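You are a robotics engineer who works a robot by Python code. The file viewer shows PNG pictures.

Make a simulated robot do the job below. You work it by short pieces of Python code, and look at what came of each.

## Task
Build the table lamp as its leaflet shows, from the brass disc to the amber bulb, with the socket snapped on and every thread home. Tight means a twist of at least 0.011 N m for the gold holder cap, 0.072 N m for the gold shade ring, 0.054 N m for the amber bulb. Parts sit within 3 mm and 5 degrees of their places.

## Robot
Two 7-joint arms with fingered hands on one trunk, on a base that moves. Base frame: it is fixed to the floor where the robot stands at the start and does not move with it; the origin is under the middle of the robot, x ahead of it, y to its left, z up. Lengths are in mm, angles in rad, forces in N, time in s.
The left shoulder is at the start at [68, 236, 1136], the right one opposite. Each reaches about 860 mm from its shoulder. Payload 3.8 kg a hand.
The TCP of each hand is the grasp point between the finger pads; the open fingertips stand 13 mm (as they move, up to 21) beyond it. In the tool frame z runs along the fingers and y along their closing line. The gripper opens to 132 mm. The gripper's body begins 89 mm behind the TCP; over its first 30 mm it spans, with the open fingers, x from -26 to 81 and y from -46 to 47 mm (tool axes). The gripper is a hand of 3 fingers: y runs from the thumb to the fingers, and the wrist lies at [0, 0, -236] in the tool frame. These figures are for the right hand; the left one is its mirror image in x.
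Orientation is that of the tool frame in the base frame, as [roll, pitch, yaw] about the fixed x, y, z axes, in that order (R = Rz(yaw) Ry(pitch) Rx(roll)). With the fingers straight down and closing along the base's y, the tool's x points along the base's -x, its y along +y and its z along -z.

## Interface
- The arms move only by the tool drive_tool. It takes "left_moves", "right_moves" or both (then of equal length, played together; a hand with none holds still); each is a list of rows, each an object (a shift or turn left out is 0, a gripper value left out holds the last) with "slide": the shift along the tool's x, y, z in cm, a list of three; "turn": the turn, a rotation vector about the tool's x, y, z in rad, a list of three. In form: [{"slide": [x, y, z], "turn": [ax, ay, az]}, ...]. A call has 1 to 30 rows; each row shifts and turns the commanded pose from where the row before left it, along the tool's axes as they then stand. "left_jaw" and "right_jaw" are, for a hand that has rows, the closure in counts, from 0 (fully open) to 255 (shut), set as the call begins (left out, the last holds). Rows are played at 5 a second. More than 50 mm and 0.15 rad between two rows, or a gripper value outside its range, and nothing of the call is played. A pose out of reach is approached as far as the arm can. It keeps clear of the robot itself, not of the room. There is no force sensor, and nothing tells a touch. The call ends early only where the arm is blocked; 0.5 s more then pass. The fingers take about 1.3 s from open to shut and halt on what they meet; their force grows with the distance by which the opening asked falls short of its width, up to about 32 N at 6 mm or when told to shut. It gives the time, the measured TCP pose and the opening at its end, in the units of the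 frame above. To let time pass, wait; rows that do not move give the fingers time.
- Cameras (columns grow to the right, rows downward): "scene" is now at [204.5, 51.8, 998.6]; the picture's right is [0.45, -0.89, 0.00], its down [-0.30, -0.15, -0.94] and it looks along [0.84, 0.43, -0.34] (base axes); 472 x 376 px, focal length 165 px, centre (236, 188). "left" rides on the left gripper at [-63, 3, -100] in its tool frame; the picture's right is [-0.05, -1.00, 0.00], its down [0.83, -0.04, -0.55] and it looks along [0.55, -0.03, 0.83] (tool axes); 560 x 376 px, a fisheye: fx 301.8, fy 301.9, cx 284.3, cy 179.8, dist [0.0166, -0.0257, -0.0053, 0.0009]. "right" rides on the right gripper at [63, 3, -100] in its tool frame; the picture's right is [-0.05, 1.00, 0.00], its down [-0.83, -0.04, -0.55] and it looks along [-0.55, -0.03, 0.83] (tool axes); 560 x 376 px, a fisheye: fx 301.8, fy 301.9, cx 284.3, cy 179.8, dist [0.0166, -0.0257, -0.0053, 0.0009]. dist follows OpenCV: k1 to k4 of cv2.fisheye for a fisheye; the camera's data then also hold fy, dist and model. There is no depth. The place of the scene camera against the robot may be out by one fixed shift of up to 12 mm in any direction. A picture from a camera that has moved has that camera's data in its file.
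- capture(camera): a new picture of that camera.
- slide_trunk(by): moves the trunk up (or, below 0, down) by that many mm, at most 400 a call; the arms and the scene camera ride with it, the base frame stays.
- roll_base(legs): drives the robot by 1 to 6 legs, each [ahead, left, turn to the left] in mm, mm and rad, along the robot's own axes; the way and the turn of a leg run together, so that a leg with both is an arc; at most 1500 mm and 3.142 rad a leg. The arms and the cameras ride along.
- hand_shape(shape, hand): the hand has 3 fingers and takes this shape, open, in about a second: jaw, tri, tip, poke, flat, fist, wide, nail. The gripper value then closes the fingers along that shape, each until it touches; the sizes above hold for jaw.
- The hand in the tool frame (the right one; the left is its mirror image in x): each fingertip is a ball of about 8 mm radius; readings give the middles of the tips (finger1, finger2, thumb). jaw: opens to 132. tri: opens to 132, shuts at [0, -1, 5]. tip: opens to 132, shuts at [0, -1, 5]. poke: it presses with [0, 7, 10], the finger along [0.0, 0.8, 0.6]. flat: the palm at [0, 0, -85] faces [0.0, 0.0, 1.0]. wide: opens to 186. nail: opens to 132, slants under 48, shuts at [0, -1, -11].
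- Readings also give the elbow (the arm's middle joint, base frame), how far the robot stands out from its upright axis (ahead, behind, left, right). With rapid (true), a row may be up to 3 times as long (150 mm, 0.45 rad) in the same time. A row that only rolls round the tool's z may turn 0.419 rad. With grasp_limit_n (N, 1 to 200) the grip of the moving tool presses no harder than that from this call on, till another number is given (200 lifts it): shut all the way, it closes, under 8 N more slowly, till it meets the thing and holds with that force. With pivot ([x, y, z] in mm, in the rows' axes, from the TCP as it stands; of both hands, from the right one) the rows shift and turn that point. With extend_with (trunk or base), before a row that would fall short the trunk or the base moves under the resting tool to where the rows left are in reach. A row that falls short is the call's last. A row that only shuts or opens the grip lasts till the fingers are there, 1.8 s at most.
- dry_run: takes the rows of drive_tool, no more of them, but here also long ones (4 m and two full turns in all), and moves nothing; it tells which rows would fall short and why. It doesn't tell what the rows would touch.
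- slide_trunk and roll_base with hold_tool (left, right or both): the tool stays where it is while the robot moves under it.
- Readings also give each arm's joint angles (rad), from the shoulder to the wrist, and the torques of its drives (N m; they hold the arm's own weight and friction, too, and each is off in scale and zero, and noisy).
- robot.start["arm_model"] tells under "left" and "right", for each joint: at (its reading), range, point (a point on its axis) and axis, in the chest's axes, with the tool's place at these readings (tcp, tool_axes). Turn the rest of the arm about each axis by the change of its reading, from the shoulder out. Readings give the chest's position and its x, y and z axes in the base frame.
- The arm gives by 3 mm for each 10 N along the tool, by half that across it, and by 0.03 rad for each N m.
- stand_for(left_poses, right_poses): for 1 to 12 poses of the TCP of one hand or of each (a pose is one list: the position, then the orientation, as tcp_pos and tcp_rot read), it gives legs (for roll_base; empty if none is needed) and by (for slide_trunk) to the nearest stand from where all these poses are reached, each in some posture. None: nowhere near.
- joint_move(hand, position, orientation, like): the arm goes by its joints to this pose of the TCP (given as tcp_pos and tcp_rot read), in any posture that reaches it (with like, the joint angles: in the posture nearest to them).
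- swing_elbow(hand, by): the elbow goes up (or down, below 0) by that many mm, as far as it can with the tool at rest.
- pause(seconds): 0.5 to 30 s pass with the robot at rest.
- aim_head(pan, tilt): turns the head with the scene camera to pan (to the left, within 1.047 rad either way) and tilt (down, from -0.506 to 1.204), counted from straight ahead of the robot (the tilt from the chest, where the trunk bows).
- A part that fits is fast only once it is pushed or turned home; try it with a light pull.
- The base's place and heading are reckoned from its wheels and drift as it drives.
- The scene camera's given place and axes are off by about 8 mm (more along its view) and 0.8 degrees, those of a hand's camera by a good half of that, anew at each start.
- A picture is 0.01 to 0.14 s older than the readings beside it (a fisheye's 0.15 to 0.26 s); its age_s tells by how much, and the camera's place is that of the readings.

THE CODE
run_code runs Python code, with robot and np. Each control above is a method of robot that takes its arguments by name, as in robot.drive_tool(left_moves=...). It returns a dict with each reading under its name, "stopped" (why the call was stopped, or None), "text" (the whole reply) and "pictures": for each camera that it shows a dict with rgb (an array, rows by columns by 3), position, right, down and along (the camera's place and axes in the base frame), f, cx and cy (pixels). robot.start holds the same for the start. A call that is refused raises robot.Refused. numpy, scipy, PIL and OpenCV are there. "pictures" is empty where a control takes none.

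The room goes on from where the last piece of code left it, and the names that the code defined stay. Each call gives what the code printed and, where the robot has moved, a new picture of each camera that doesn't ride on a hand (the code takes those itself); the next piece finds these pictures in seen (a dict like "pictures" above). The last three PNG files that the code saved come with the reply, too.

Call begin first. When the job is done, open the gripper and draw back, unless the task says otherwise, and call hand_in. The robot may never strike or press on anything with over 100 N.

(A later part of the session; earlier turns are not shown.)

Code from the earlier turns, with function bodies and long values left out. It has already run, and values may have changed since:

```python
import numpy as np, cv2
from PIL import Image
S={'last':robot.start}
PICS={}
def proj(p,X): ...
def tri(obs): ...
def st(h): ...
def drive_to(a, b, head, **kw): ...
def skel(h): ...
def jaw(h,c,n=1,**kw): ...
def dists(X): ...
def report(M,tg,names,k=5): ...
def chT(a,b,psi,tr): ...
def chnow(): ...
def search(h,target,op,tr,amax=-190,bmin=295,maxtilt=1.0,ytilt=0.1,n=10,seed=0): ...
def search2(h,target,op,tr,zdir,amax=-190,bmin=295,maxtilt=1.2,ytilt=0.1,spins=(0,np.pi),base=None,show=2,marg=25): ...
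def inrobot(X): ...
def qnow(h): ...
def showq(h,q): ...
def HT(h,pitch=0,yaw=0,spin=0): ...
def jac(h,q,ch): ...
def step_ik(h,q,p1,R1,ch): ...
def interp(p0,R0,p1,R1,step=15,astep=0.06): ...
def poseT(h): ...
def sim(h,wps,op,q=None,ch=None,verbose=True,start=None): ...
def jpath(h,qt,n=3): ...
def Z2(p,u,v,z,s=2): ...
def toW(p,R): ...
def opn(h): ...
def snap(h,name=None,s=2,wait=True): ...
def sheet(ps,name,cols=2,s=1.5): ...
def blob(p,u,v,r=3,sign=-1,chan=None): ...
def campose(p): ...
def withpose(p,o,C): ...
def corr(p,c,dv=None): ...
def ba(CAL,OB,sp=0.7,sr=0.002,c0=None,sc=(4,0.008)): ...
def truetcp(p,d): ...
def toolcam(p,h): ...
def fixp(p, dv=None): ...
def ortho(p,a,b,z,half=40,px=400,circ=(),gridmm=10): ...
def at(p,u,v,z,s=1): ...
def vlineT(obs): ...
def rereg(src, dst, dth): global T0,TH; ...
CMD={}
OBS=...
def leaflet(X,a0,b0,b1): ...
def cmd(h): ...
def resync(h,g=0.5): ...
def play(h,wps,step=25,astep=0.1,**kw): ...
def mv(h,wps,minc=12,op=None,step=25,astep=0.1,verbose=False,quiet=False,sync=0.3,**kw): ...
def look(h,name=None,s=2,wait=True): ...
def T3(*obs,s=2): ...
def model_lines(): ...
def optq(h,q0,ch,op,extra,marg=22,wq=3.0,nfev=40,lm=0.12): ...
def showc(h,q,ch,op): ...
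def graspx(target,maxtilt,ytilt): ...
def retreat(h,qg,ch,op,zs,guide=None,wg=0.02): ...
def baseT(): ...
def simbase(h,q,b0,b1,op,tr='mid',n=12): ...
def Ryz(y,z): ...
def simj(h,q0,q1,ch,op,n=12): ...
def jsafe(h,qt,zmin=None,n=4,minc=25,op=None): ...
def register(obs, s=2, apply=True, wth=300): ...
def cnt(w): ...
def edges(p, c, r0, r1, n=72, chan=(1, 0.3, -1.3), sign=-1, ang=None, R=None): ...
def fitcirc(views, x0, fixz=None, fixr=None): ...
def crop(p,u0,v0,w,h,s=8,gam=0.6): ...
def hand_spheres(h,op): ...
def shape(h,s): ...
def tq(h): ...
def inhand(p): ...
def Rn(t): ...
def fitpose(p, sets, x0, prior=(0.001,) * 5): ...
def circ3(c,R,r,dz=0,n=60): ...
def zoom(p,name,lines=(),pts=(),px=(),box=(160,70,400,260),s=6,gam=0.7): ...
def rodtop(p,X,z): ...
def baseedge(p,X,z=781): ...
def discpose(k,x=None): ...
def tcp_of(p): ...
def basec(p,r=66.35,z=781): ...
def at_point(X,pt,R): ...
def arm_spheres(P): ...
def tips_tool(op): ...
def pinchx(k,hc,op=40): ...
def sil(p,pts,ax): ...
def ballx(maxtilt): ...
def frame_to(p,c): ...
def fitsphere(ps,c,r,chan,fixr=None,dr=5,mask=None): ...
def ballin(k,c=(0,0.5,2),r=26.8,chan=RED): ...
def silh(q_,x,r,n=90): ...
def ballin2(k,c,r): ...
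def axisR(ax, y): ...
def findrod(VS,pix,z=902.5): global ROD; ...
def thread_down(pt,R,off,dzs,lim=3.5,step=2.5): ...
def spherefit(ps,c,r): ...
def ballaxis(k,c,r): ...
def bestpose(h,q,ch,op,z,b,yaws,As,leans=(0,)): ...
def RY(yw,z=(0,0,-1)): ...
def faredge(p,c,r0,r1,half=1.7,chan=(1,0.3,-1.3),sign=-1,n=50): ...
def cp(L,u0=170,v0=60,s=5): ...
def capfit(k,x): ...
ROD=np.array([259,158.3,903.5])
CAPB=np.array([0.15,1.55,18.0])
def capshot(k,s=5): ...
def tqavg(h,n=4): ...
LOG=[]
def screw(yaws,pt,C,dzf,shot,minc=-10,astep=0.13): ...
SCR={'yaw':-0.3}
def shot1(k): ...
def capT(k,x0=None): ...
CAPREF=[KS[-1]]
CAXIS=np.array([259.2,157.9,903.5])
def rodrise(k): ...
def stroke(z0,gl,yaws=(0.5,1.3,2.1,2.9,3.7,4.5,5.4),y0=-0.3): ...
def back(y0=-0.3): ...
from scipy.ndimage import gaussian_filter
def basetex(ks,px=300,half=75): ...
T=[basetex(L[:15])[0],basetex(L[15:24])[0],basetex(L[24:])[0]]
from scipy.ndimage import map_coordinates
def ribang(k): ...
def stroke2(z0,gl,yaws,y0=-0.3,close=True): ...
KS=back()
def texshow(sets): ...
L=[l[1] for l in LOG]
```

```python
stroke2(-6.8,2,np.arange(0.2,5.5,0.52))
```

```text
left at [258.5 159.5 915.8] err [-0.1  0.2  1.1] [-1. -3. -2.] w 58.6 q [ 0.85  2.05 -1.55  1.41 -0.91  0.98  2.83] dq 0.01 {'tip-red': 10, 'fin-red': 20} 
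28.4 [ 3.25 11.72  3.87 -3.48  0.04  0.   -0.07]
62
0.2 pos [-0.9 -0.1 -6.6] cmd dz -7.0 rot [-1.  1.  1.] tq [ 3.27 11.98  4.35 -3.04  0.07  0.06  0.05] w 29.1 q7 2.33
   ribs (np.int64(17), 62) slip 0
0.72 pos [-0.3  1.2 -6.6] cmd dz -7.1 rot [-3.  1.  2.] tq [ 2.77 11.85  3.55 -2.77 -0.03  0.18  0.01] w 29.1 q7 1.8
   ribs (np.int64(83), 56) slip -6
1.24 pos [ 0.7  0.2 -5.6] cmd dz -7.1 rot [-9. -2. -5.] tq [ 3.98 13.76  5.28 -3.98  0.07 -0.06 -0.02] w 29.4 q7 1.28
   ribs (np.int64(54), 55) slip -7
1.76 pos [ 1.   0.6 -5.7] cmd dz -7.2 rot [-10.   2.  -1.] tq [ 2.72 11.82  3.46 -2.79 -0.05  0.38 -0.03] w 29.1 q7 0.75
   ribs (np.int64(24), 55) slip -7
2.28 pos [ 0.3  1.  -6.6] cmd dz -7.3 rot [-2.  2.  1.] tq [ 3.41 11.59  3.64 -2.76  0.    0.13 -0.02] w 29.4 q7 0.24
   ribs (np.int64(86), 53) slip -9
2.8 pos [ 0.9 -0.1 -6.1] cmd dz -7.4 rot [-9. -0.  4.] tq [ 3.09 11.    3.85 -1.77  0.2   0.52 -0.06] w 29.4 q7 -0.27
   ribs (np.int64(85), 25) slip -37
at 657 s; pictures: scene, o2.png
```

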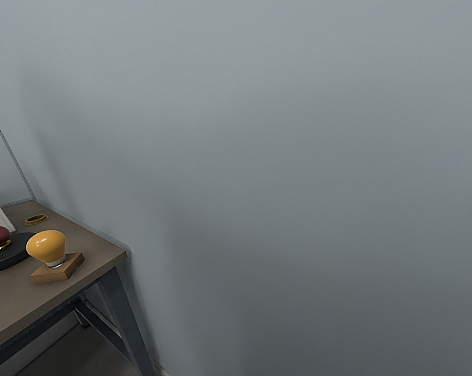

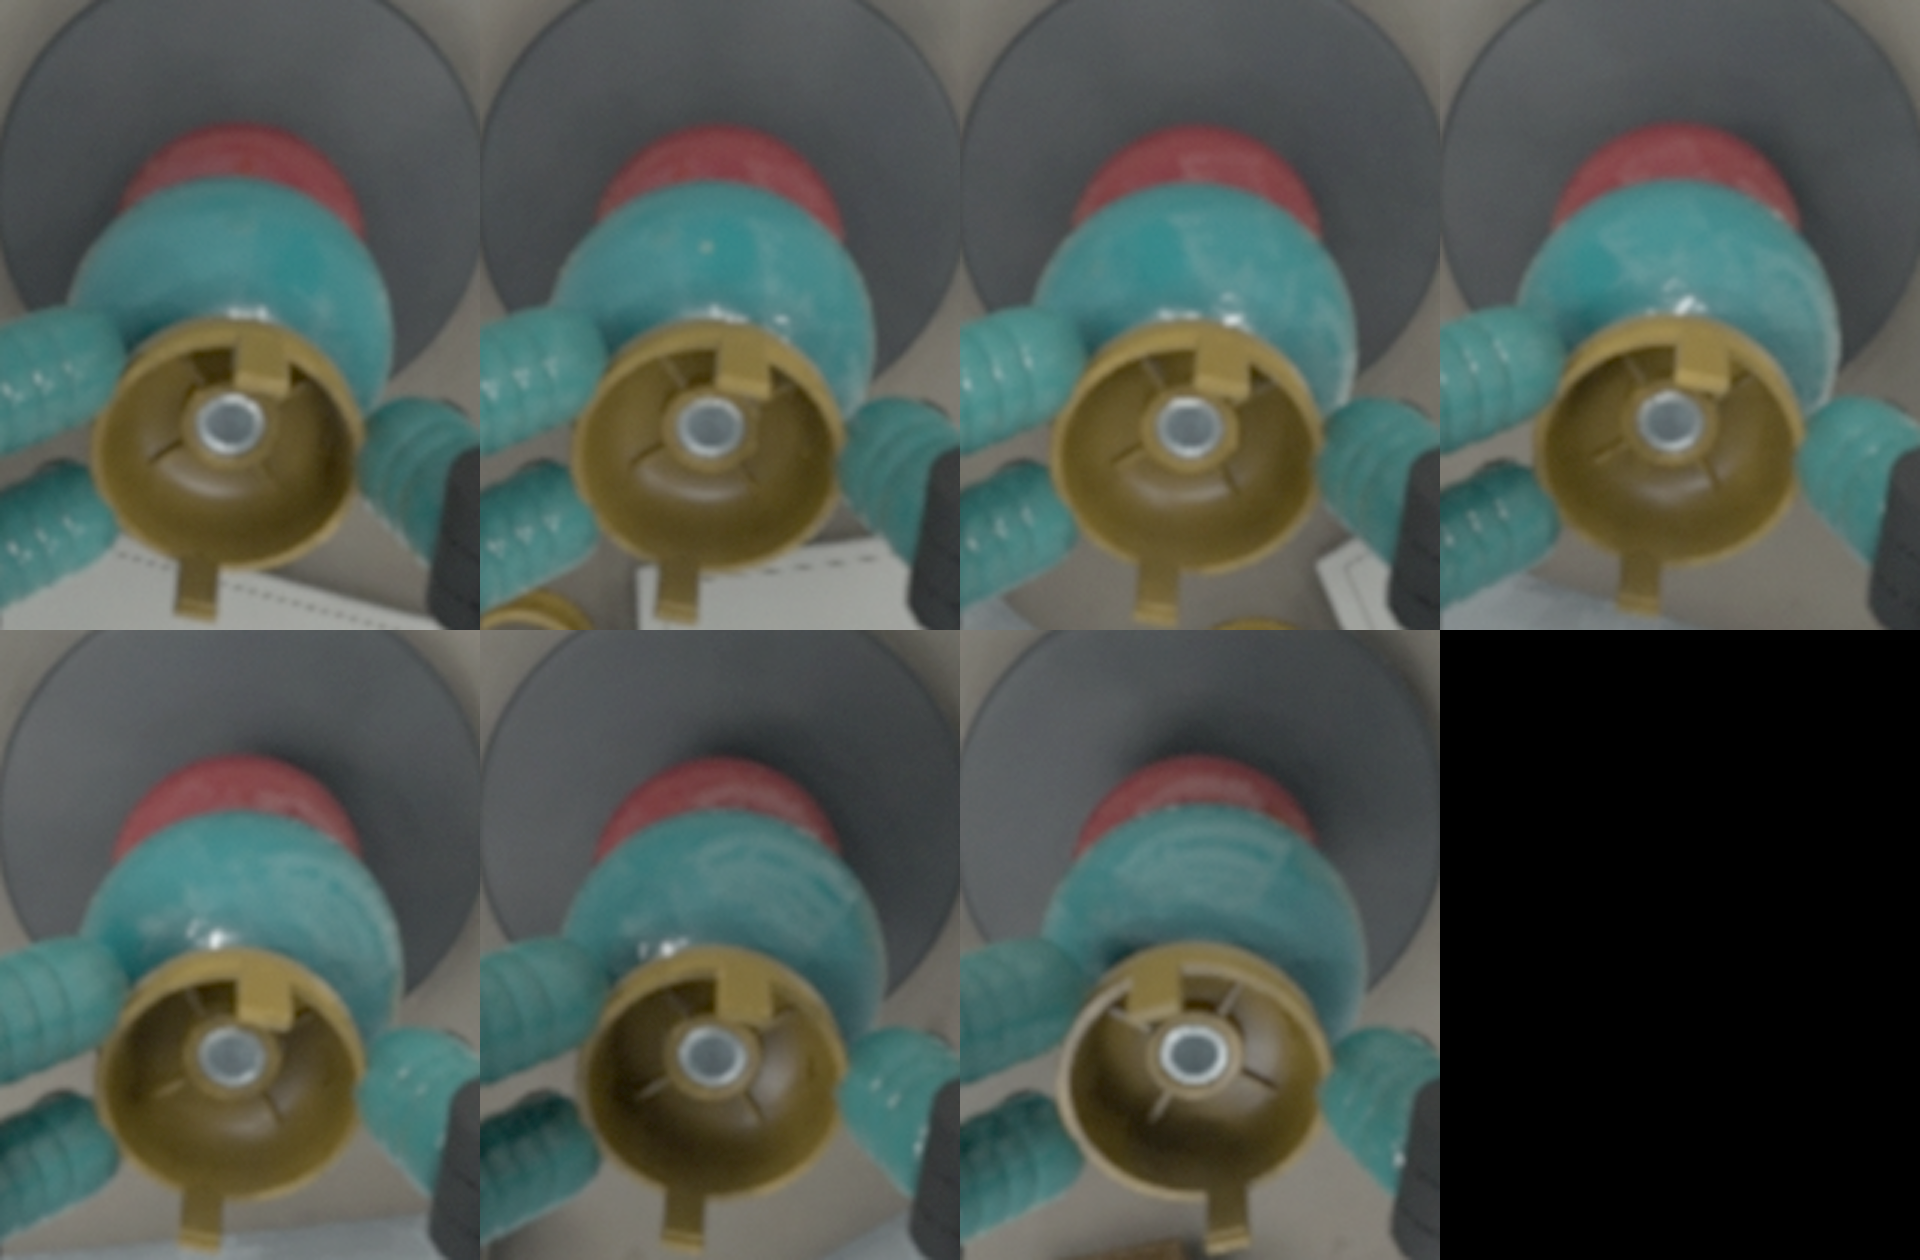

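```python
print(tqavg('left',6))
jaw('left',255,n=3,grasp_limit_n=4); print(S['last']['left_grip_width'])
stroke2(-7,4,[2.95,3.1,3.25],y0=2.8,close=False)
print(tqavg('left',6))
```

```text
(array([ 3.132, 11.173,  3.823, -2.01 ,  0.228,  0.517, -0.103]), array([0.285, 0.245, 0.266, 0.181, 0.041, 0.022, 0.035]))
29.5
25
2.95 pos [-0.4 -0.7 -7.4] cmd dz -7.1 rot [-11.   3.   4.] tq [ 2.8  13.24  3.14 -3.08 -0.45  0.39 -0.06] w 30.1 q7 -0.43
   ribs (np.int64(84), 17) slip -8
3.1 pos [ 0.4 -0.5 -7.7] cmd dz -7.1 rot [-12.   2.   2.] tq [ 3.22 12.39  3.24 -2.83 -0.02  0.19 -0.1 ] w 30.1 q7 -0.58
   ribs (np.int64(83), 10) slip -15
(array([ 3.573, 12.037,  3.805, -2.843, -0.02 ,  0.292, -0.107]), array([0.328, 0.234, 0.206, 0.238, 0.019, 0.035, 0.033]))
at 667 s; pictures: scene, o2.png
```

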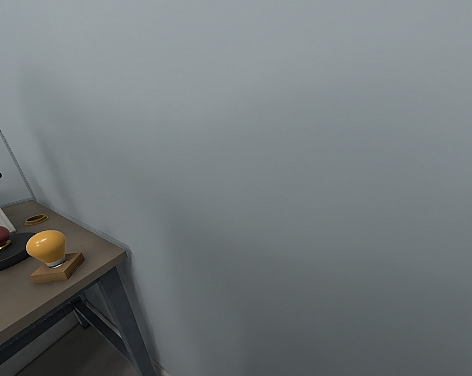

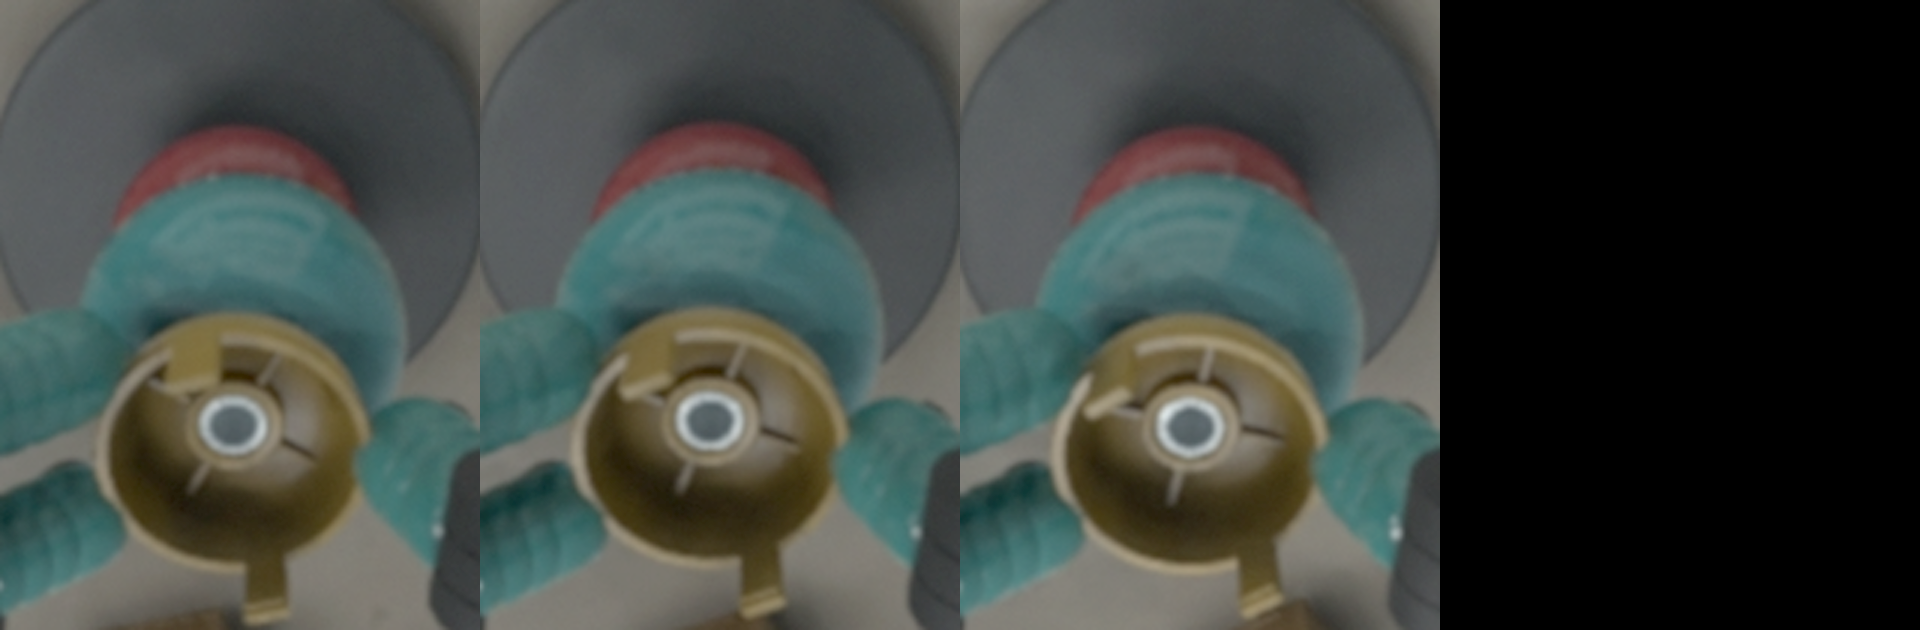

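```python
jaw('left',120,grasp_limit_n=200)
R=RY(3.1); mv('left',[(np.array([259,158.3,950.]),R)],minc=0)
CV=[look('left')]
for y in [1.8,0.5]:
    mv('left',[(np.array([259,158.3,950.]),RY(y))],astep=0.14); CV.append(look('left'))
for k in CV: print(capT(k,np.array([259,158.3,913,0,0.])),ribang(k),rodrise(k))
sheet([crop(k,215,55,130,140,5,0.7) for k in CV],'o2',3,1)
```

```text
left at [258.8 158.3 951.1] err [-0.2  0.   1.1] [-13.   3.   1.] w 69.9 q [ 0.99  2.11 -1.58  1.41 -0.95  1.08 -0.56] dq 0.1 {'tip-red': 44, 'tip-rod': 48} 
left at [260.4 159.2 949.8] err [ 1.4  0.9 -0.2] [-6. -6.  4.] w 69.9 q [ 0.83  2.11 -1.47  1.42 -0.91  1.05  0.74] dq 0.06 {'tip-red': 44, 'tip-rod': 48} 
left at [260.2 158.9 949.4] err [ 1.2  0.6 -0.6] [-8.  2. -0.] w 69.9 q [ 0.76  2.11 -1.42  1.41 -0.87  1.04  2.01] dq 0.04 {'tip-red': 42, 'tip-rod': 46} 
(array([259.611, 158.597, 913.861,   0.003,  -0.001]), np.float64(0.06)) (np.int64(83), 10) (np.float64(913.8), np.float64(-0.53), np.float64(-9.49), np.float64(3.1))
(array([260.35 , 157.774, 911.558,  -0.003,  -0.003]), np.float64(0.08)) (np.int64(82), 85) (np.float64(911.6), np.float64(-0.35), np.float64(-9.85), np.float64(3.11))
(array([259.596, 158.42 , 912.346,   0.004,   0.01 ]), np.float64(0.05)) (np.int64(79), 72) (np.float64(912.4), np.float64(-0.24), np.float64(-10.07), np.float64(3.15))
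at 675 s; pictures: scene, o2.png
```

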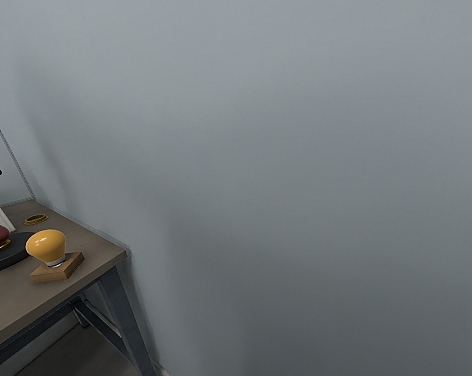

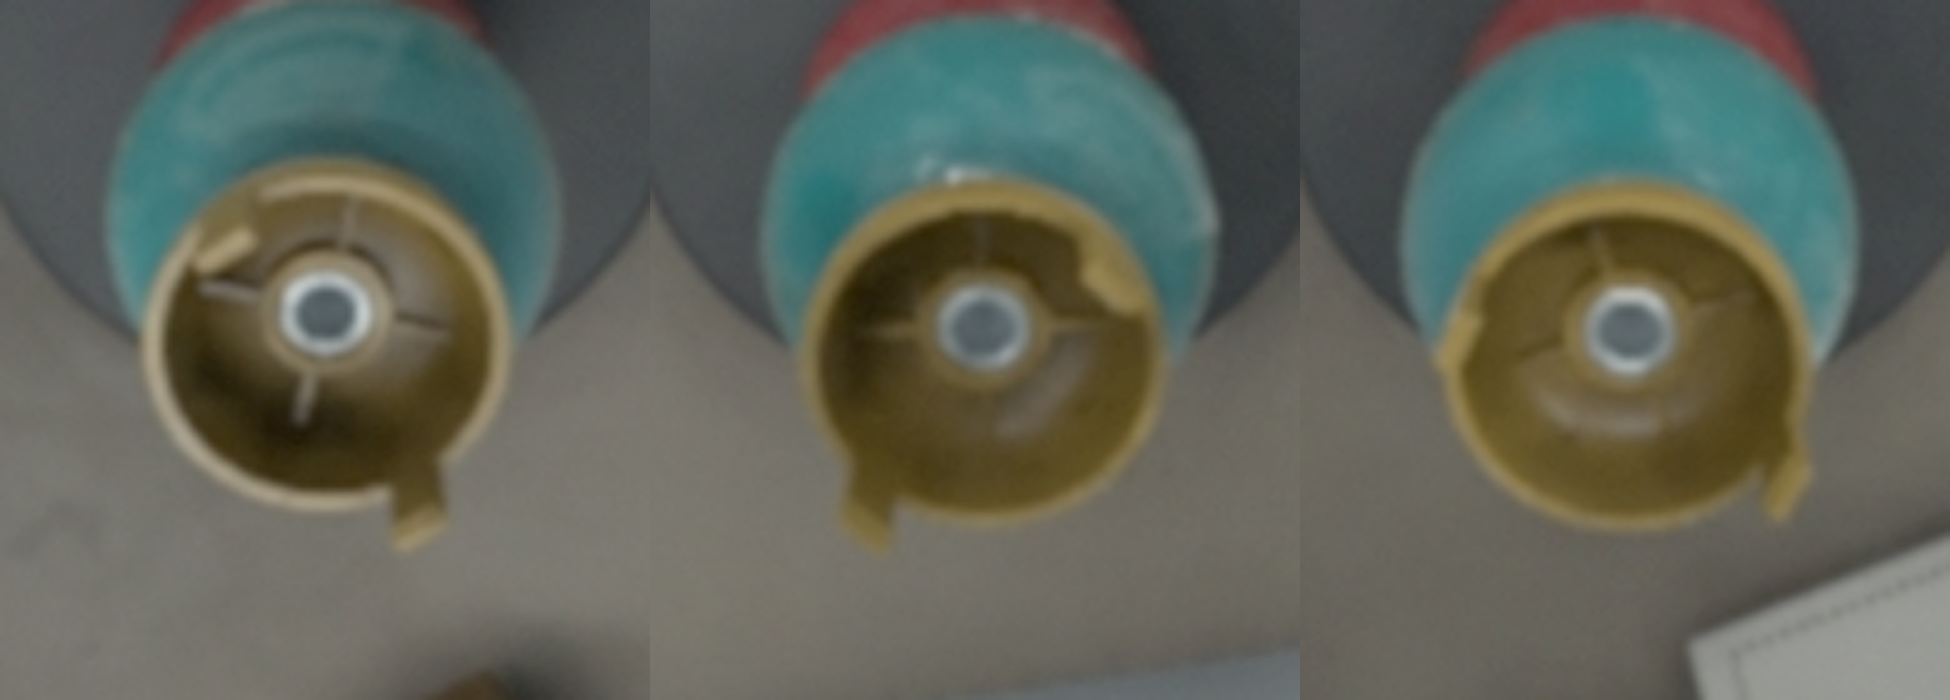

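```python
def cpt(u,v,u0=215,v0=55,s=5): return u0+(u+.5)/s-.5,v0+(v+.5)/s-.5
A=tri([(CV[0],*cpt(227,250)),(CV[1],*cpt(462,283)),(CV[2],*cpt(488,488))]); B=tri([(CV[0],*cpt(420,530)),(CV[1],*cpt(218,525)),(CV[2],*cpt(158,345))])
print(A,B,(A[0]+B[0])/2,np.linalg.norm(A[0]-B[0]),np.degrees(np.arctan2(*(A[0]-B[0])[1::-1])))
PRONG=np.arctan2(*(A[0]-B[0])[1::-1])
print(list(PICS.keys()))
import glob,os; print(sorted(glob.glob('*.png')))
```

```text
(array([273.225, 168.776, 923.412]), [0.6, 0.9, 0.4]) (array([246.471, 148.433, 923.971]), [0.7, 1.0, 0.3]) [259.848 158.604 923.692] 33.61438211219712 37.248919636627065
['h0', 'h1', 'h2', 'r0', 'l0', 'l1', 'l2', 'l3', 'l4', 'l5', 'l6', 'r1', 'r2', 'r3', 'r4', 'l7', 'l8', 'r5', 'r6', 'r7', 'b0', 'b1', 'l9', 'l10', 'k0', 'k1', 'k2', 'k3', 'k4', 'k5', 'k6', 'k7', 'k8', 'k9', 'k10', 'k11', 's1', 'r8', 'k12', 'k13', 'ka', 'kb', 'kc', 'k14', 'hip', 'k15', 'k16', 'k17', 's2', 'm0']
['b0.png', 'b1.png', 'c0.png', 'c1.png', 'g0.png', 'g1.png', 'h0.png', 'h1.png', 'h2.png', 'hip.png', 'k0.png', 'k1.png', 'k10.png', 'k11.png', 'k12.png', 'k13.png', 'k14.png', 'k15.png', 'k16.png', 'k17.png', 'k2.png', 'k3.png', 'k4.png', 'k5.png', 'k6.png', 'k7.png', 'k8.png', 'k9.png', 'ka.png', 'kb.png', 'kc.png', 'l0.png', 'l1.png', 'l10.png', 'l2.png', 'l3.png', 'l4.png', 'l5.png', 'l6.png', 'l7.png', 'l8.png', 'l9.png', 'left.png', 'm0.png', 'o0.png', 'o1.png', 'o2.png', 'r0.png', 'r1.png', 'r2.png', 'r3.png', 'r4.png', 'r5.png', 'r6.png', 'r7.png', 'r8.png', 'right.png', 's1.png', 's2.png', 'scene.png', 'shapes.png', 'shapes2.png']
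at 675 s; pictures: none, as the robot has not moved
```

```python
ns=['r1','r2','r3','r4','l7','l8','r5','r6','r7','b0','b1','l9','l10','r8','k0','k1']
ims=[]
for n in ns:
    im=cv2.resize(np.ascontiguousarray(PICS[n]['rgb']),(490,329)); cv2.putText(im,n,(5,25),0,0.9,(255,0,0),2); ims.append(im)
sheet(ims,'o1',4,1)
```

```text
at 675 s; pictures: o1.png
```

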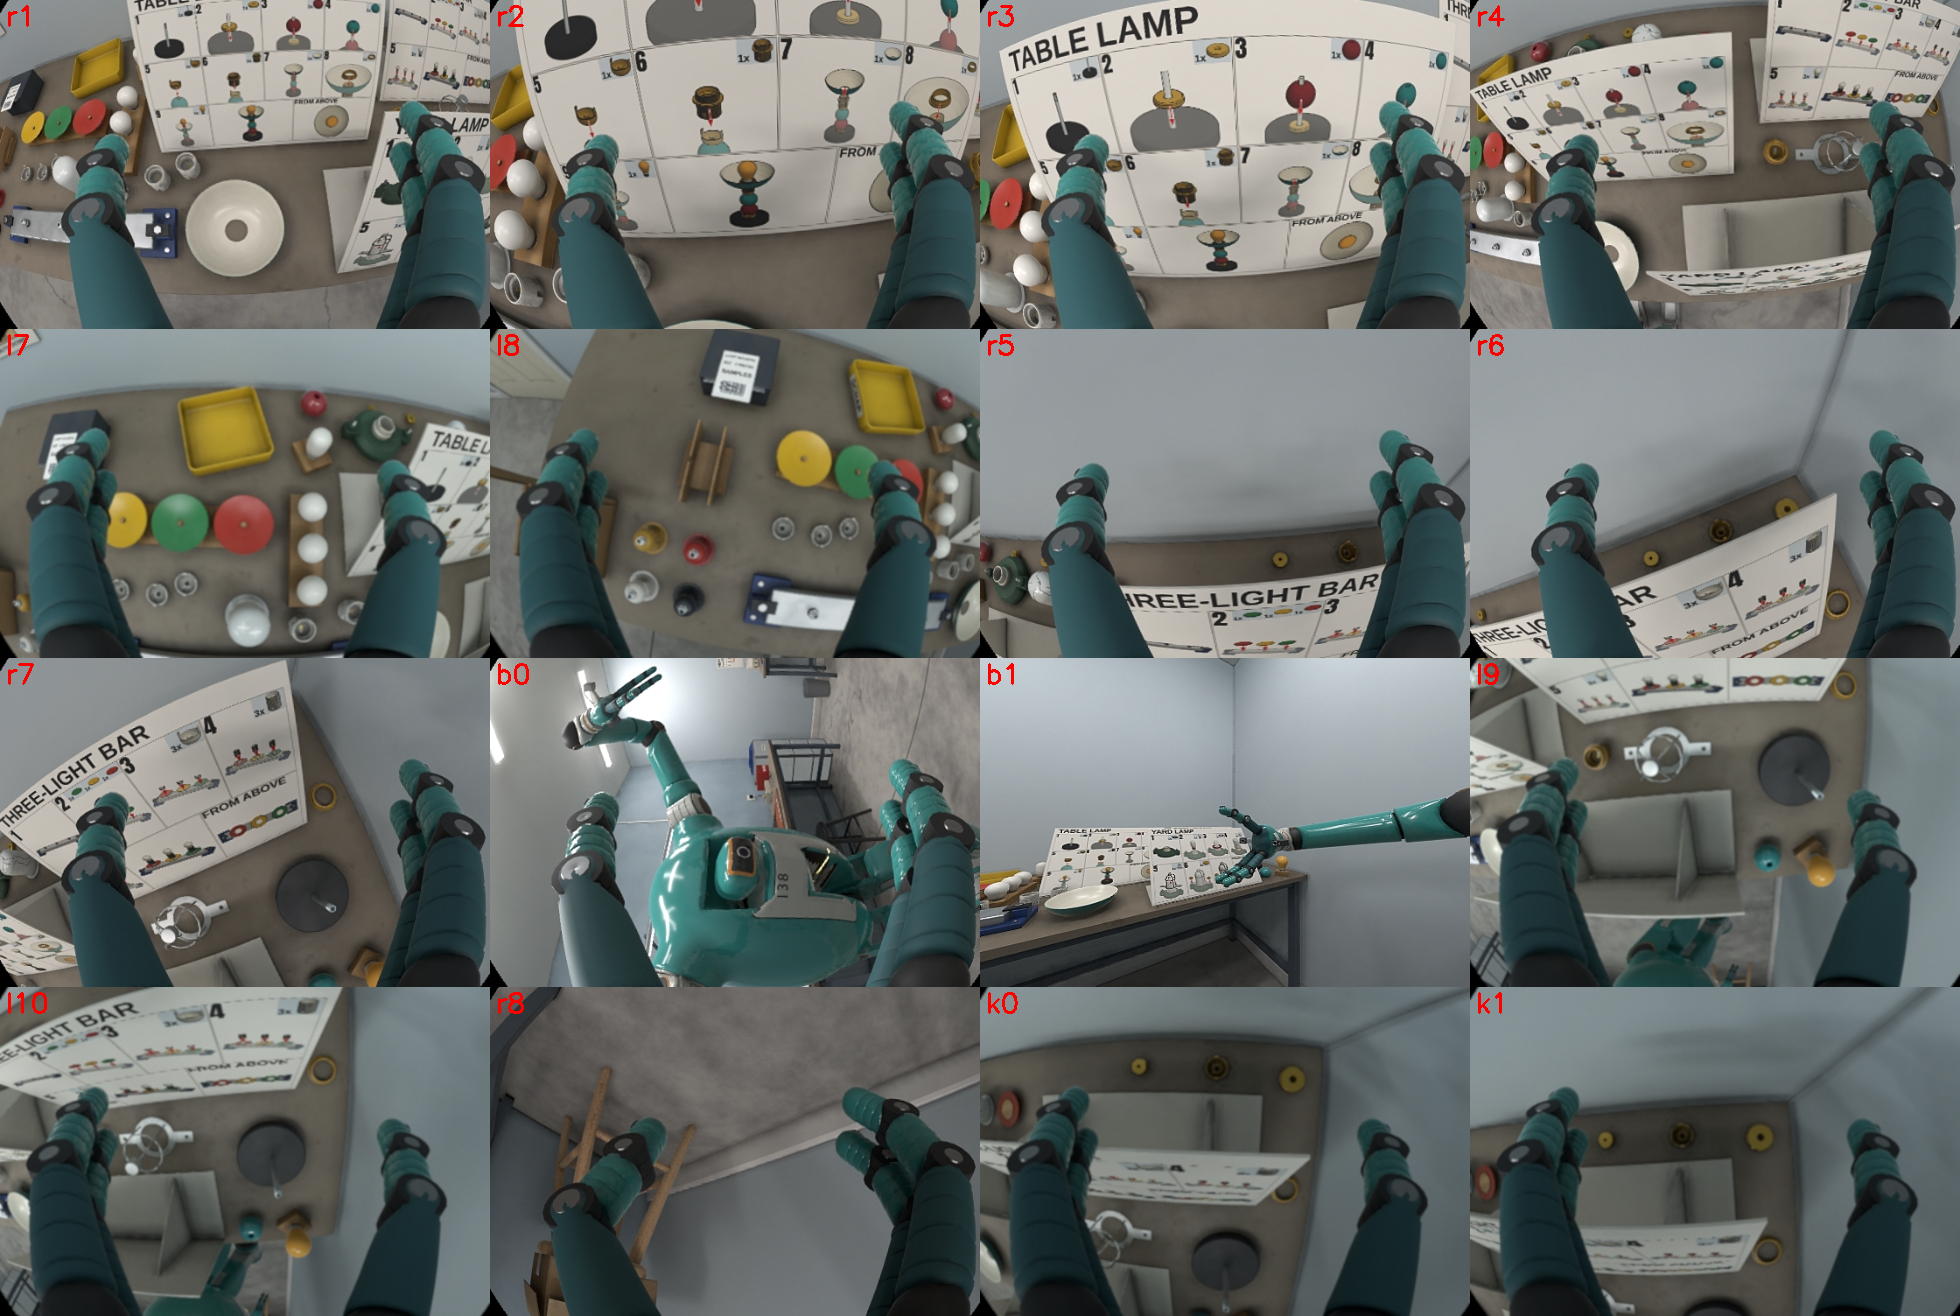

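```python
sheet([crop(PICS['r2'],205,85,90,100,7,0.6),crop(PICS['r2'],265,20,90,100,7,0.6)],'o1',2,1)
sheet([crop(PICS['r2'],350,50,110,130,5,0.7),crop(PICS['r2'],450,50,110,130,5,0.7),crop(PICS['r2'],240,155,110,130,5,0.7)],'o2',3,1)
```

```text
at 675 s; pictures: o1.png, o2.png
```

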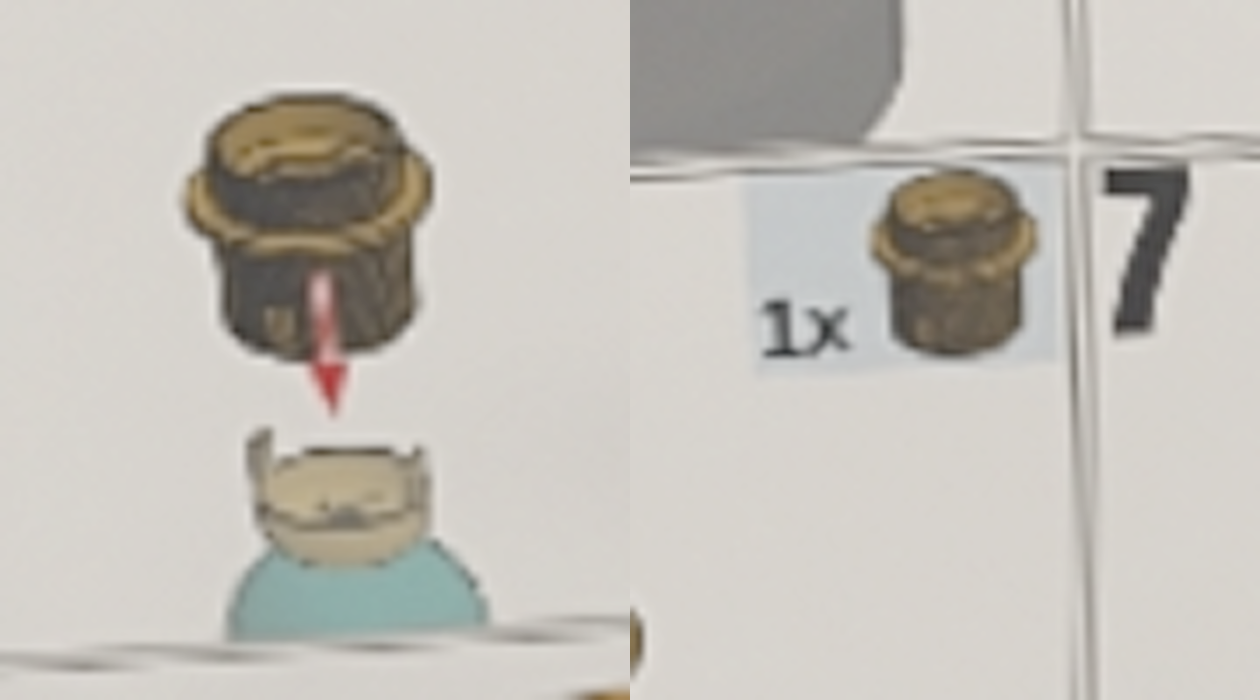

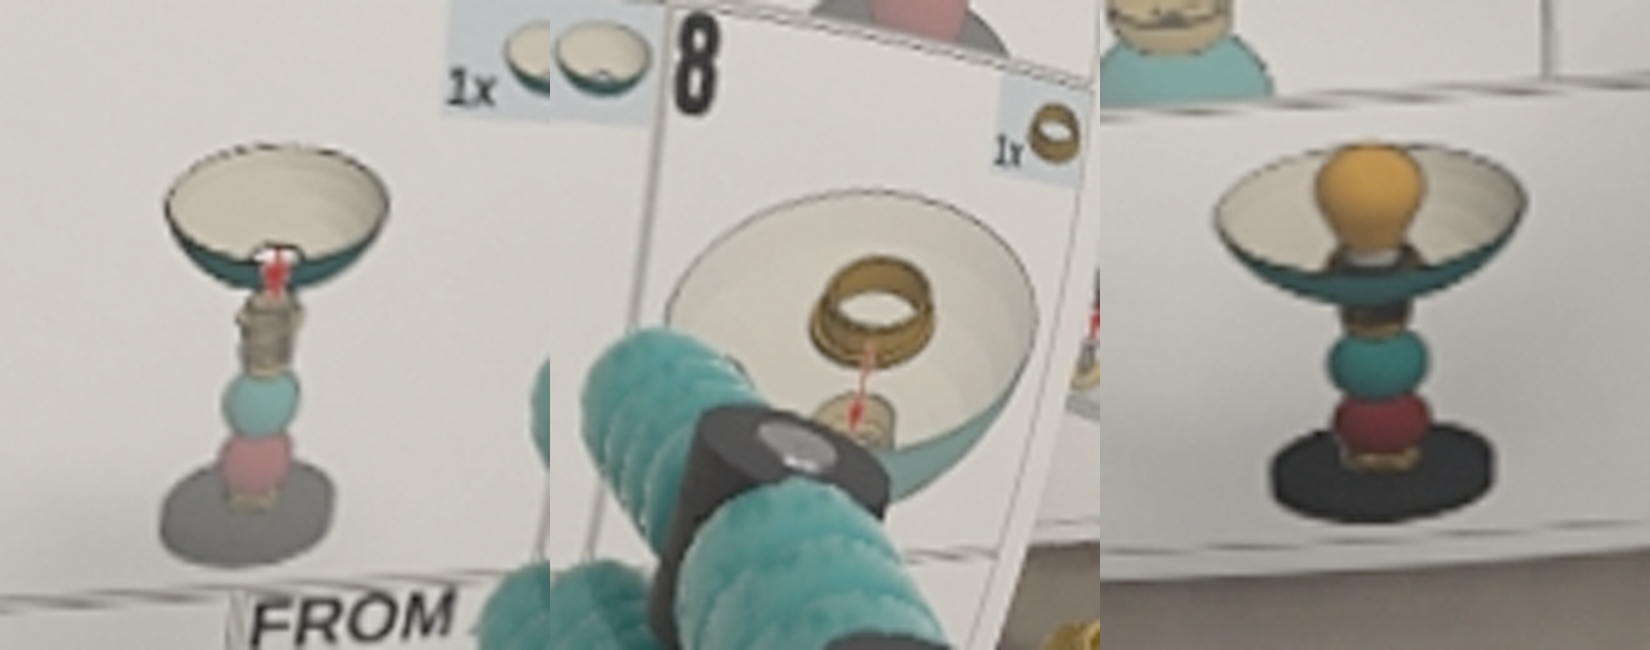

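```python
OBS['cyl']['capl']=(259.3,158.3,19,890,925)
SK=np.array([317,500.])
for (a,b,ps) in [(-390,725,-1.6),(-350,725,-1.6),(-420,700,-1.6)]:
    ch=chT(a,b,ps,'top'); print(a,b)
    for yw in [-0.4,0,0.4,0.8,1.2,2.4,2.8,3.14,3.5]:
        R=RY(yw)
        ok,w,q_=sim('left',[(np.array([*SK,1090.]),R)],60,ch=ch,verbose=False)
        print(yw,end=''); sim('left',[(np.array([*SK,808.]),R)],60,q=q_,ch=ch,verbose=True)
```

```text
-390 725
-0.4 -> [317. 500. 808.] err 0.0 q [ 0.57  1.83 -1.45  1.31 -0.85  0.77  2.9 ] lim 0.1 elb [ 167.  664. 1244.] {'fin-cage': -7, 'tip-sock': 4, 'fin-sock': 8, 'tip-cage': 13}
0 -> [317. 500. 808.] err 0.0 q [ 0.61  1.83 -1.49  1.31 -0.84  0.77  2.5 ] lim 0.5 elb [ 167.  663. 1245.] {'fin-cage': -10, 'tip-sock': 4, 'fin-sock': 8, 'body-cage': 14}
0.4 -> [317. 500. 808.] err 0.0 q [ 0.65  1.83 -1.54  1.31 -0.84  0.76  2.09] lim 0.73 elb [ 166.  662. 1246.] {'fin-cage': -10, 'tip-sock': 4, 'fin-sock': 8, 'tip-cage': 12}
0.8 -> [317. 500. 808.] err 0.0 q [ 0.69  1.83 -1.58  1.31 -0.83  0.76  1.69] lim 0.73 elb [ 166.  661. 1246.] {'fin-cage': 3, 'tip-sock': 4, 'fin-sock': 8, 'tip-cage': 17}
1.2 -> [317. 500. 808.] err 0.0 q [ 0.72  1.83 -1.62  1.31 -0.83  0.76  1.29] lim 0.73 elb [ 166.  661. 1247.] {'tip-sock': 4, 'fin-sock': 8, 'box-cage': 17, 'body-cage': 25}
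2.4 -> [317. 500. 808.] err 0.0 q [ 0.82  1.83 -1.73  1.31 -0.81  0.75  0.08] lim 0.73 elb [ 165.  658. 1248.] {'tip-sock': 4, 'fin-sock': 8, 'fin-cage': 19, 'body-cage': 20}
2.8 -> [317. 500. 808.] err 0.0 q [ 0.85  1.83 -1.76  1.31 -0.81  0.75 -0.33] lim 0.74 elb [ 165.  657. 1248.] {'fin-cage': -1, 'tip-sock': 4, 'fin-sock': 8, 'body-cage': 15}
3.14 -> [317. 500. 808.] err 0.0 q [ 0.88  1.83 -1.79  1.31 -0.8   0.75 -0.67] lim 0.74 elb [ 165.  657. 1249.] {'fin-cage': -10, 'tip-sock': 4, 'fin-sock': 8, 'body-cage': 14}
3.5 -> [317. 500. 808.] err 0.0 q [ 0.9   1.83 -1.82  1.31 -0.8   0.75 -1.03] lim 0.74 elb [ 165.  656. 1249.] {'fin-cage': -6, 'tip-sock': 4, 'fin-sock': 8, 'body-cage': 14}
-350 725
-0.4 -> [317. 500. 808.] err 9.5 q [-1.06  2.12 -0.03  1.46 -0.5   0.56  2.82] lim 0.09 elb [ 182.  631. 1289.] {'fin-cage': -7, 'tip-sock': 6, 'tip-cage': 13, 'fin-sock': 14}
0 -> [317. 500. 808.] err 0.0 q [ 0.6   1.89 -1.46  1.51 -0.98  0.7   2.68] lim 0.32 elb [ 204.  672. 1262.] {'fin-cage': -10, 'tip-sock': 4, 'fin-sock': 8, 'body-cage': 14}
0.4 -> [317. 500. 808.] err 0.0 q [ 0.65  1.89 -1.51  1.51 -0.98  0.7   2.28] lim 0.68 elb [ 204.  672. 1262.] {'fin-cage': -10, 'tip-sock': 4, 'fin-sock': 8, 'tip-cage': 12}
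0.8 -> [317. 500. 808.] err 0.0 q [ 0.69  1.89 -1.56  1.51 -0.98  0.7   1.88] lim 0.68 elb [ 204.  671. 1262.] {'fin-cage': 3, 'tip-sock': 4, 'fin-sock': 8, 'tip-cage': 17}
1.2 -> [317. 500. 808.] err 0.0 q [ 0.73  1.89 -1.6   1.51 -0.98  0.69  1.48] lim 0.68 elb [ 204.  671. 1262.] {'tip-sock': 4, 'fin-sock': 8, 'box-cage': 17, 'body-cage': 25}
2.4 -> [317. 500. 808.] err 0.0 q [ 0.85  1.89 -1.72  1.51 -0.97  0.69  0.27] lim 0.68 elb [ 203.  669. 1263.] {'tip-sock': 4, 'fin-sock': 8, 'fin-cage': 19, 'body-cage': 20}
2.8 -> [317. 500. 808.] err 0.0 q [ 0.89  1.89 -1.76  1.51 -0.97  0.69 -0.13] lim 0.68 elb [ 203.  669. 1263.] {'fin-cage': -1, 'tip-sock': 4, 'fin-sock': 8, 'body-cage': 15}
3.14 -> [317. 500. 808.] err 0.0 q [ 0.92  1.89 -1.79  1.5  -0.97  0.69 -0.47] lim 0.68 elb [ 203.  669. 1264.] {'fin-cage': -10, 'tip-sock': 4, 'fin-sock': 8, 'body-cage': 14}
3.5 -> [317. 500. 808.] err 0.0 q [ 0.95  1.89 -1.82  1.5  -0.97  0.69 -0.83] lim 0.68 elb [ 203.  668. 1264.] {'fin-cage': -6, 'tip-sock': 4, 'fin-sock': 8, 'body-cage': 14}
-420 700
-0.4 -> [317. 500. 808.] err 0.0 q [ 0.58  1.82 -1.55  1.2  -0.69  0.78  2.71] lim 0.29 elb [ 138.  639. 1239.] {'fin-cage': -7, 'tip-sock': 4, 'fin-sock': 8, 'tip-cage': 13}
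0 -> [317. 500. 808.] err 0.0 q [ 0.62  1.82 -1.59  1.2  -0.68  0.78  2.31] lim 0.69 elb [ 138.  638. 1240.] {'fin-cage': -10, 'tip-sock': 4, 'fin-sock': 8, 'body-cage': 14}
0.4 -> [317. 500. 808.] err 0.0 q [ 0.66  1.82 -1.64  1.2  -0.67  0.78  1.9 ] lim 0.75 elb [ 137.  637. 1240.] {'fin-cage': -10, 'tip-sock': 4, 'fin-sock': 8, 'tip-cage': 12}
0.8 -> [317. 500. 808.] err 0.0 q [ 0.69  1.82 -1.68  1.2  -0.66  0.77  1.5 ] lim 0.75 elb [ 137.  636. 1241.] {'fin-cage': 3, 'tip-sock': 6, 'fin-sock': 14, 'tip-cage': 17}
1.2 -> [317. 500. 808.] err 0.0 q [ 0.73  1.82 -1.72  1.2  -0.66  0.77  1.09] lim 0.75 elb [ 137.  635. 1241.] {'tip-sock': 4, 'fin-sock': 8, 'box-cage': 17, 'body-cage': 25}
2.4 -> [317. 500. 808.] err 0.0 q [ 0.83  1.81 -1.83  1.19 -0.64  0.76 -0.12] lim 0.73 elb [ 136.  632. 1243.] {'tip-sock': 4, 'fin-sock': 8, 'fin-cage': 19, 'body-cage': 20}
2.8 -> [317. 500. 808.] err 0.0 q [ 0.86  1.81 -1.87  1.19 -0.63  0.76 -0.52] lim 0.7 elb [ 136.  631. 1243.] {'fin-cage': -1, 'tip-sock': 4, 'fin-sock': 8, 'body-cage': 15}
3.14 -> [317. 500. 808.] err 0.0 q [ 0.88  1.81 -1.9   1.19 -0.62  0.76 -0.87] lim 0.67 elb [ 136.  630. 1243.] {'fin-cage': -10, 'tip-sock': 4, 'fin-sock': 8, 'body-cage': 14}
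3.5 -> [317. 500. 808.] err 0.0 q [ 0.91  1.81 -1.93  1.19 -0.62  0.76 -1.23] lim 0.64 elb [ 136.  629. 1244.] {'fin-cage': -6, 'tip-sock': 4, 'fin-sock': 8, 'body-cage': 14}
at 675 s; pictures: none, as the robot has not moved
```

```python
mv('left',[(np.array([275,165,1100.]),RY(1.2))],astep=0.14)
drive_to(-405,715,-1.6); CMD.clear(); st('left')
k=look('left','m1')
```

```text
left at [ 273.3  161.5 1100.7] err [-1.7 -3.5  0.7] [-0.  3. -3.] w 69.9 q [ 0.89  2.18 -1.17  1.2  -0.98  1.51  1.28] dq 0.02 {'box-wallR': 115, 'fin-wallR': 117} 
base tab [-407.045  721.806] head -1.602 chest [-404.766  744.685 1184.6  ] bow 0.109 out [280.0, 280.0, 805.0, 662.0] trunk [-484.0, -2.0] stop None
left tcp [ 656.3  374.3 1101.1] tab [ 320.559  502.457 1101.1  ] rpy [ 3.139  0.001 -0.856] w 69.9 q [ 0.888  2.185 -1.173  1.199 -0.984  1.513  1.285] elb [ 123.  723. 1339.] stop None t 680.6
at 681 s; pictures: scene, m1.png
```

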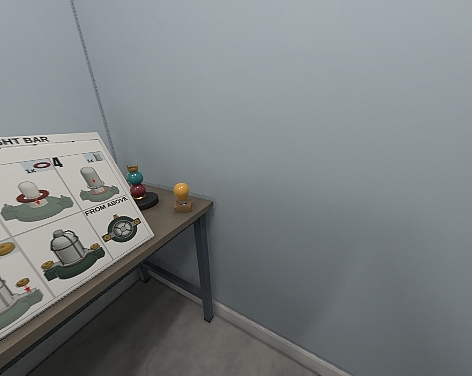

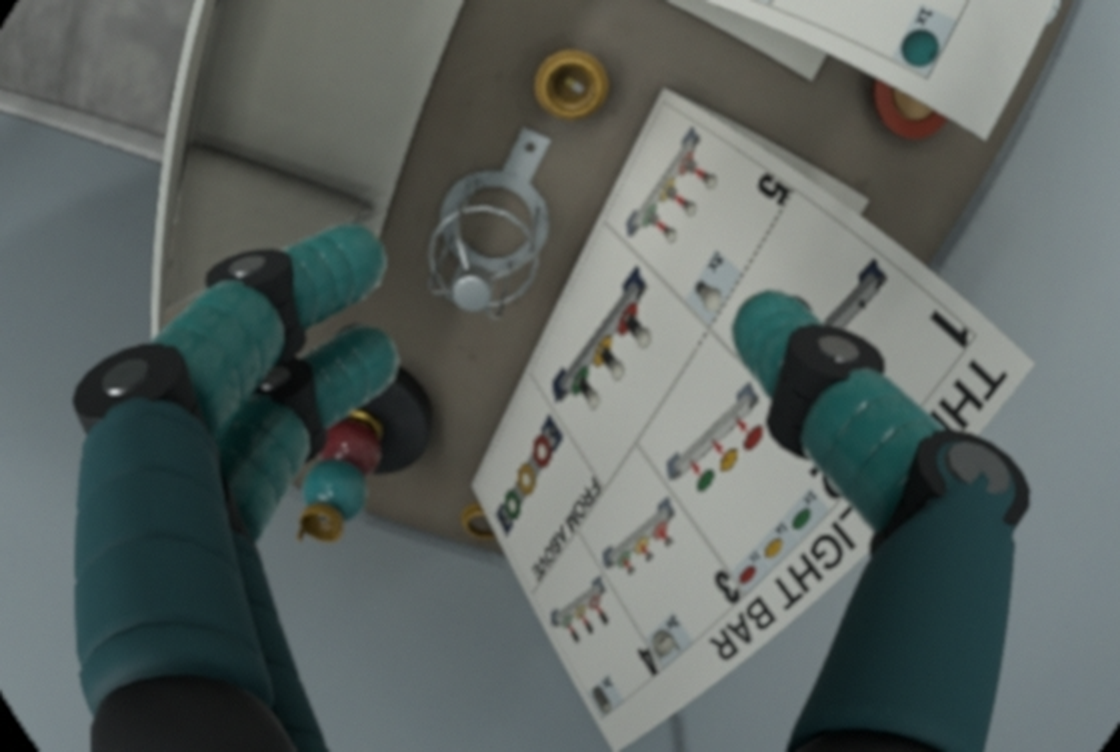

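```python
k=PICS['m1']
print(at(k,666,88,762,2),at(k,472,485,762,2),at(k,571,84,805,2),at(k,530,147,759,2))
register([(k,'BR',472,485),(k,'TR',617,750),(k,'rod',323,516)],apply=False)
print(at(k,666,88,762,2))
SV=[]
for yw in [1.2,2.4]:
    R=RY(yw); mv('left',[(np.array([318,505,1010.]),R),(np.array([318,505,930.]),R)] if not SV else [(np.array([318,505,930.]),R)],astep=0.14); SV.append(look('left'))
sheet(SV,'o1',2,1.7)
```

```text
[384.694 533.298 762.   ] [386.502 110.924 762.   ] [319.911 511.992 805.   ] [314.011 451.315 759.   ]
shift [ 1.197  5.836 -0.006] res px [ 0.4 -1.   0.1  2.5 -0.4  0.3 -0.1]
[384.694 533.298 762.   ]
left at [320.6 508.  935.4] err [2.6 3.  5.4] [-9.  7. -2.] w 69.9 q [ 0.78  2.07 -1.49  1.34 -0.83  1.02  1.24] dq 0.04 {'tip-cage': 38, 'fin-cage': 40} 
left at [318.2 506.8 933.1] err [0.2 1.8 3.1] [-9.  4. -0.] w 69.9 q [ 0.81  2.07 -1.51  1.36 -0.86  1.02  0.07] dq 0.04 {'tip-cage': 35, 'fin-cage': 36}
at 687 s; pictures: scene, o1.png
```

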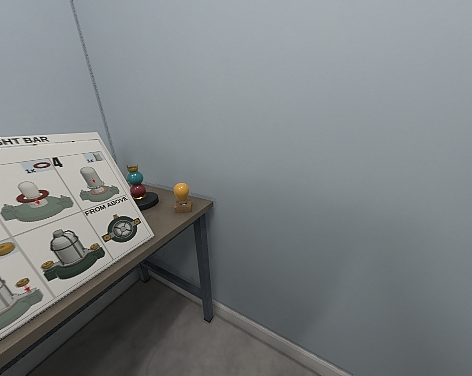

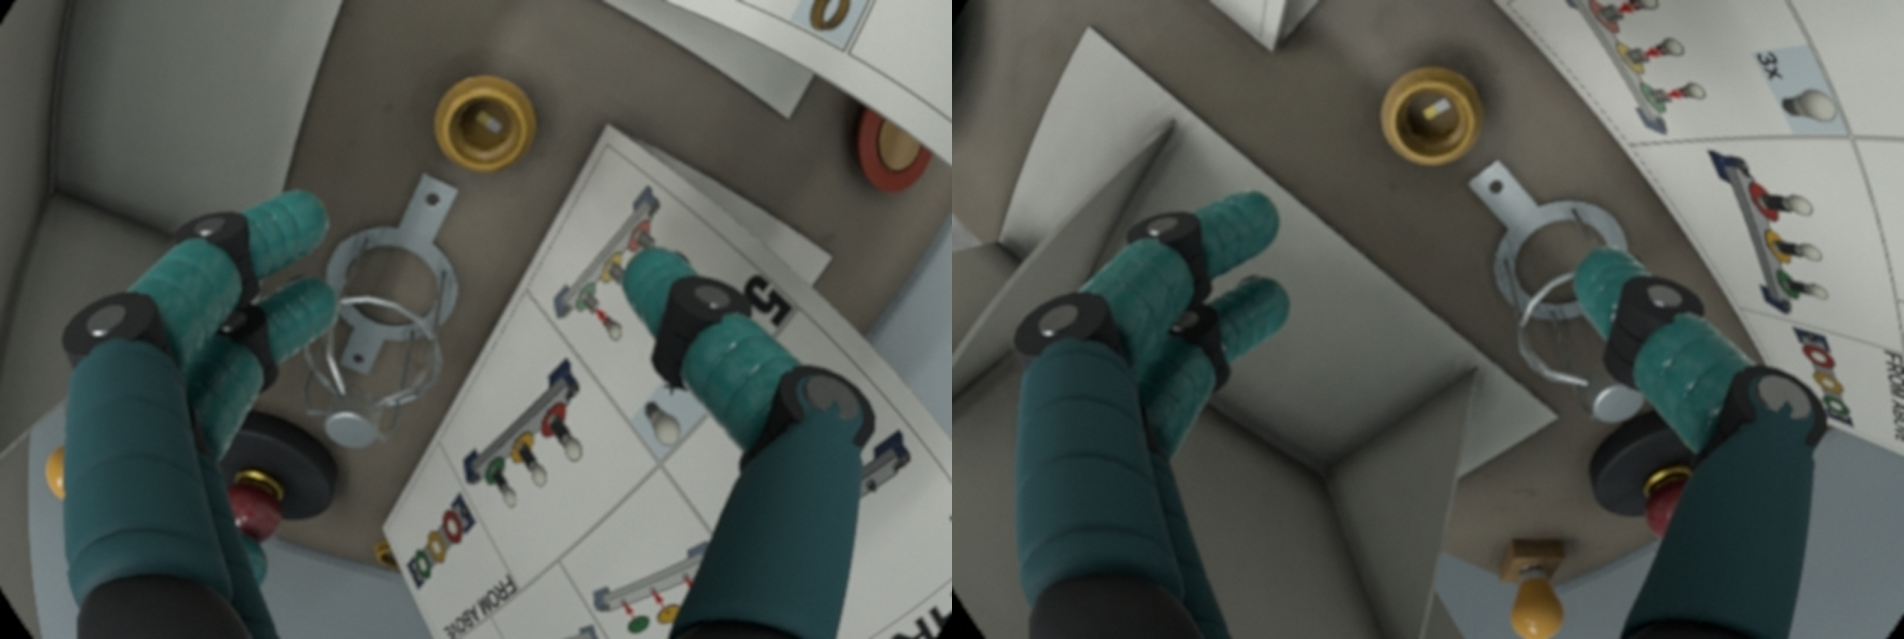

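```python
X=T3((SV[0],485,123),(SV[1],1431-952,116),s=1.7); print(X)
vw=[(k,edges(k,[X[0][0],X[0][1],X[0][2]],20,28,n=72)) for k in SV]
print(fitcirc(vw,[*X[0],24]))
rereg(np.array([400+1.2,150+5.]),np.array([400,150.]),0.); CMD.clear()
OBS['cyl']['cage']=(308,382,45,757.0,925)
for P,yw in [((262,590,880),1.05),((250,590,880),0.95),((300,560,870),1.35)]:
    sim('left',[(np.array([318,505,940.]),RY(yw)),(np.array([P[0],P[1],940.]),RY(yw)),(np.array(P,float),RY(yw))],70)
```

```text
(array([321.073, 509.358, 785.462]), [0.2, 0.2])
(array([321.213, 509.057, 785.904,  24.528]), np.float64(0.32))
 -> [318. 505. 940.] err 0.0 q [ 0.72  2.08 -1.43  1.35 -0.84  1.03  1.4 ] lim 0.49 elb [ 132.  696. 1312.] {'tip-cage': 42, 'fin-cage': 43, 'fin-tab': 55, 'tip-tab': 61}
 -> [262. 590. 940.] err 0.0 q [ 0.69  2.34 -1.59  1.76 -0.79  0.8   1.37] lim 0.22 elb [  96.  747. 1370.] {'fin-yard': 23, 'cam-yard': 32, 'body-yard': 38, 'fin-yard_rib': 56}
 -> [262. 590. 880.] err 0.0 q [ 0.67  2.21 -1.67  1.74 -0.8   0.65  1.38] lim 0.35 elb [ 117.  725. 1341.] {'cam-yard': 20, 'body-yard': 31, 'fin-yard': 38, 'tip-yard_rib': 48}
 -> [318. 505. 940.] err 0.0 q [ 0.71  2.08 -1.42  1.35 -0.84  1.03  1.5 ] lim 0.49 elb [ 132.  696. 1312.] {'tip-cage': 38, 'fin-cage': 39, 'fin-tab': 53, 'tip-tab': 59}
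 -> [250. 590. 940.] err 0.0 q [ 0.67  2.36 -1.58  1.81 -0.81  0.78  1.51] lim 0.2 elb [  92.  749. 1375.] {'fin-yard': 14, 'cam-yard': 18, 'body-yard': 28, 'tip-yard_rib': 50}
 -> [250. 590. 880.] err 0.0 q [ 0.65  2.23 -1.65  1.79 -0.83  0.63  1.52] lim 0.34 elb [ 115.  727. 1345.] {'cam-yard': 2, 'body-yard': 20, 'fin-yard': 28, 'ring-yard': 38}
 -> [318. 505. 940.] err 0.0 q [ 0.74  2.08 -1.44  1.35 -0.84  1.03  1.11] lim 0.49 elb [ 133.  697. 1312.] {'fin-cage': 45, 'tip-cage': 46, 'cam-tab': 62, 'fin-yard': 80}
 -> [300. 560. 940.] err 0.0 q [ 0.72  2.22 -1.56  1.54 -0.77  0.91  1.04] lim 0.34 elb [ 116.  726. 1343.] {'tip-tab': 33, 'fin-tab': 33, 'fin-yard': 54, 'body-yard': 72}
 -> [300. 560. 870.] err 0.0 q [ 0.69  2.08 -1.66  1.51 -0.74  0.75  1.02] lim 0.48 elb [ 133.  702. 1310.] {'fin-tab': 10, 'tip-tab': 15, 'body-tab': 57, 'tip-sock': 60}
at 687 s; pictures: none, as the robot has not moved
```

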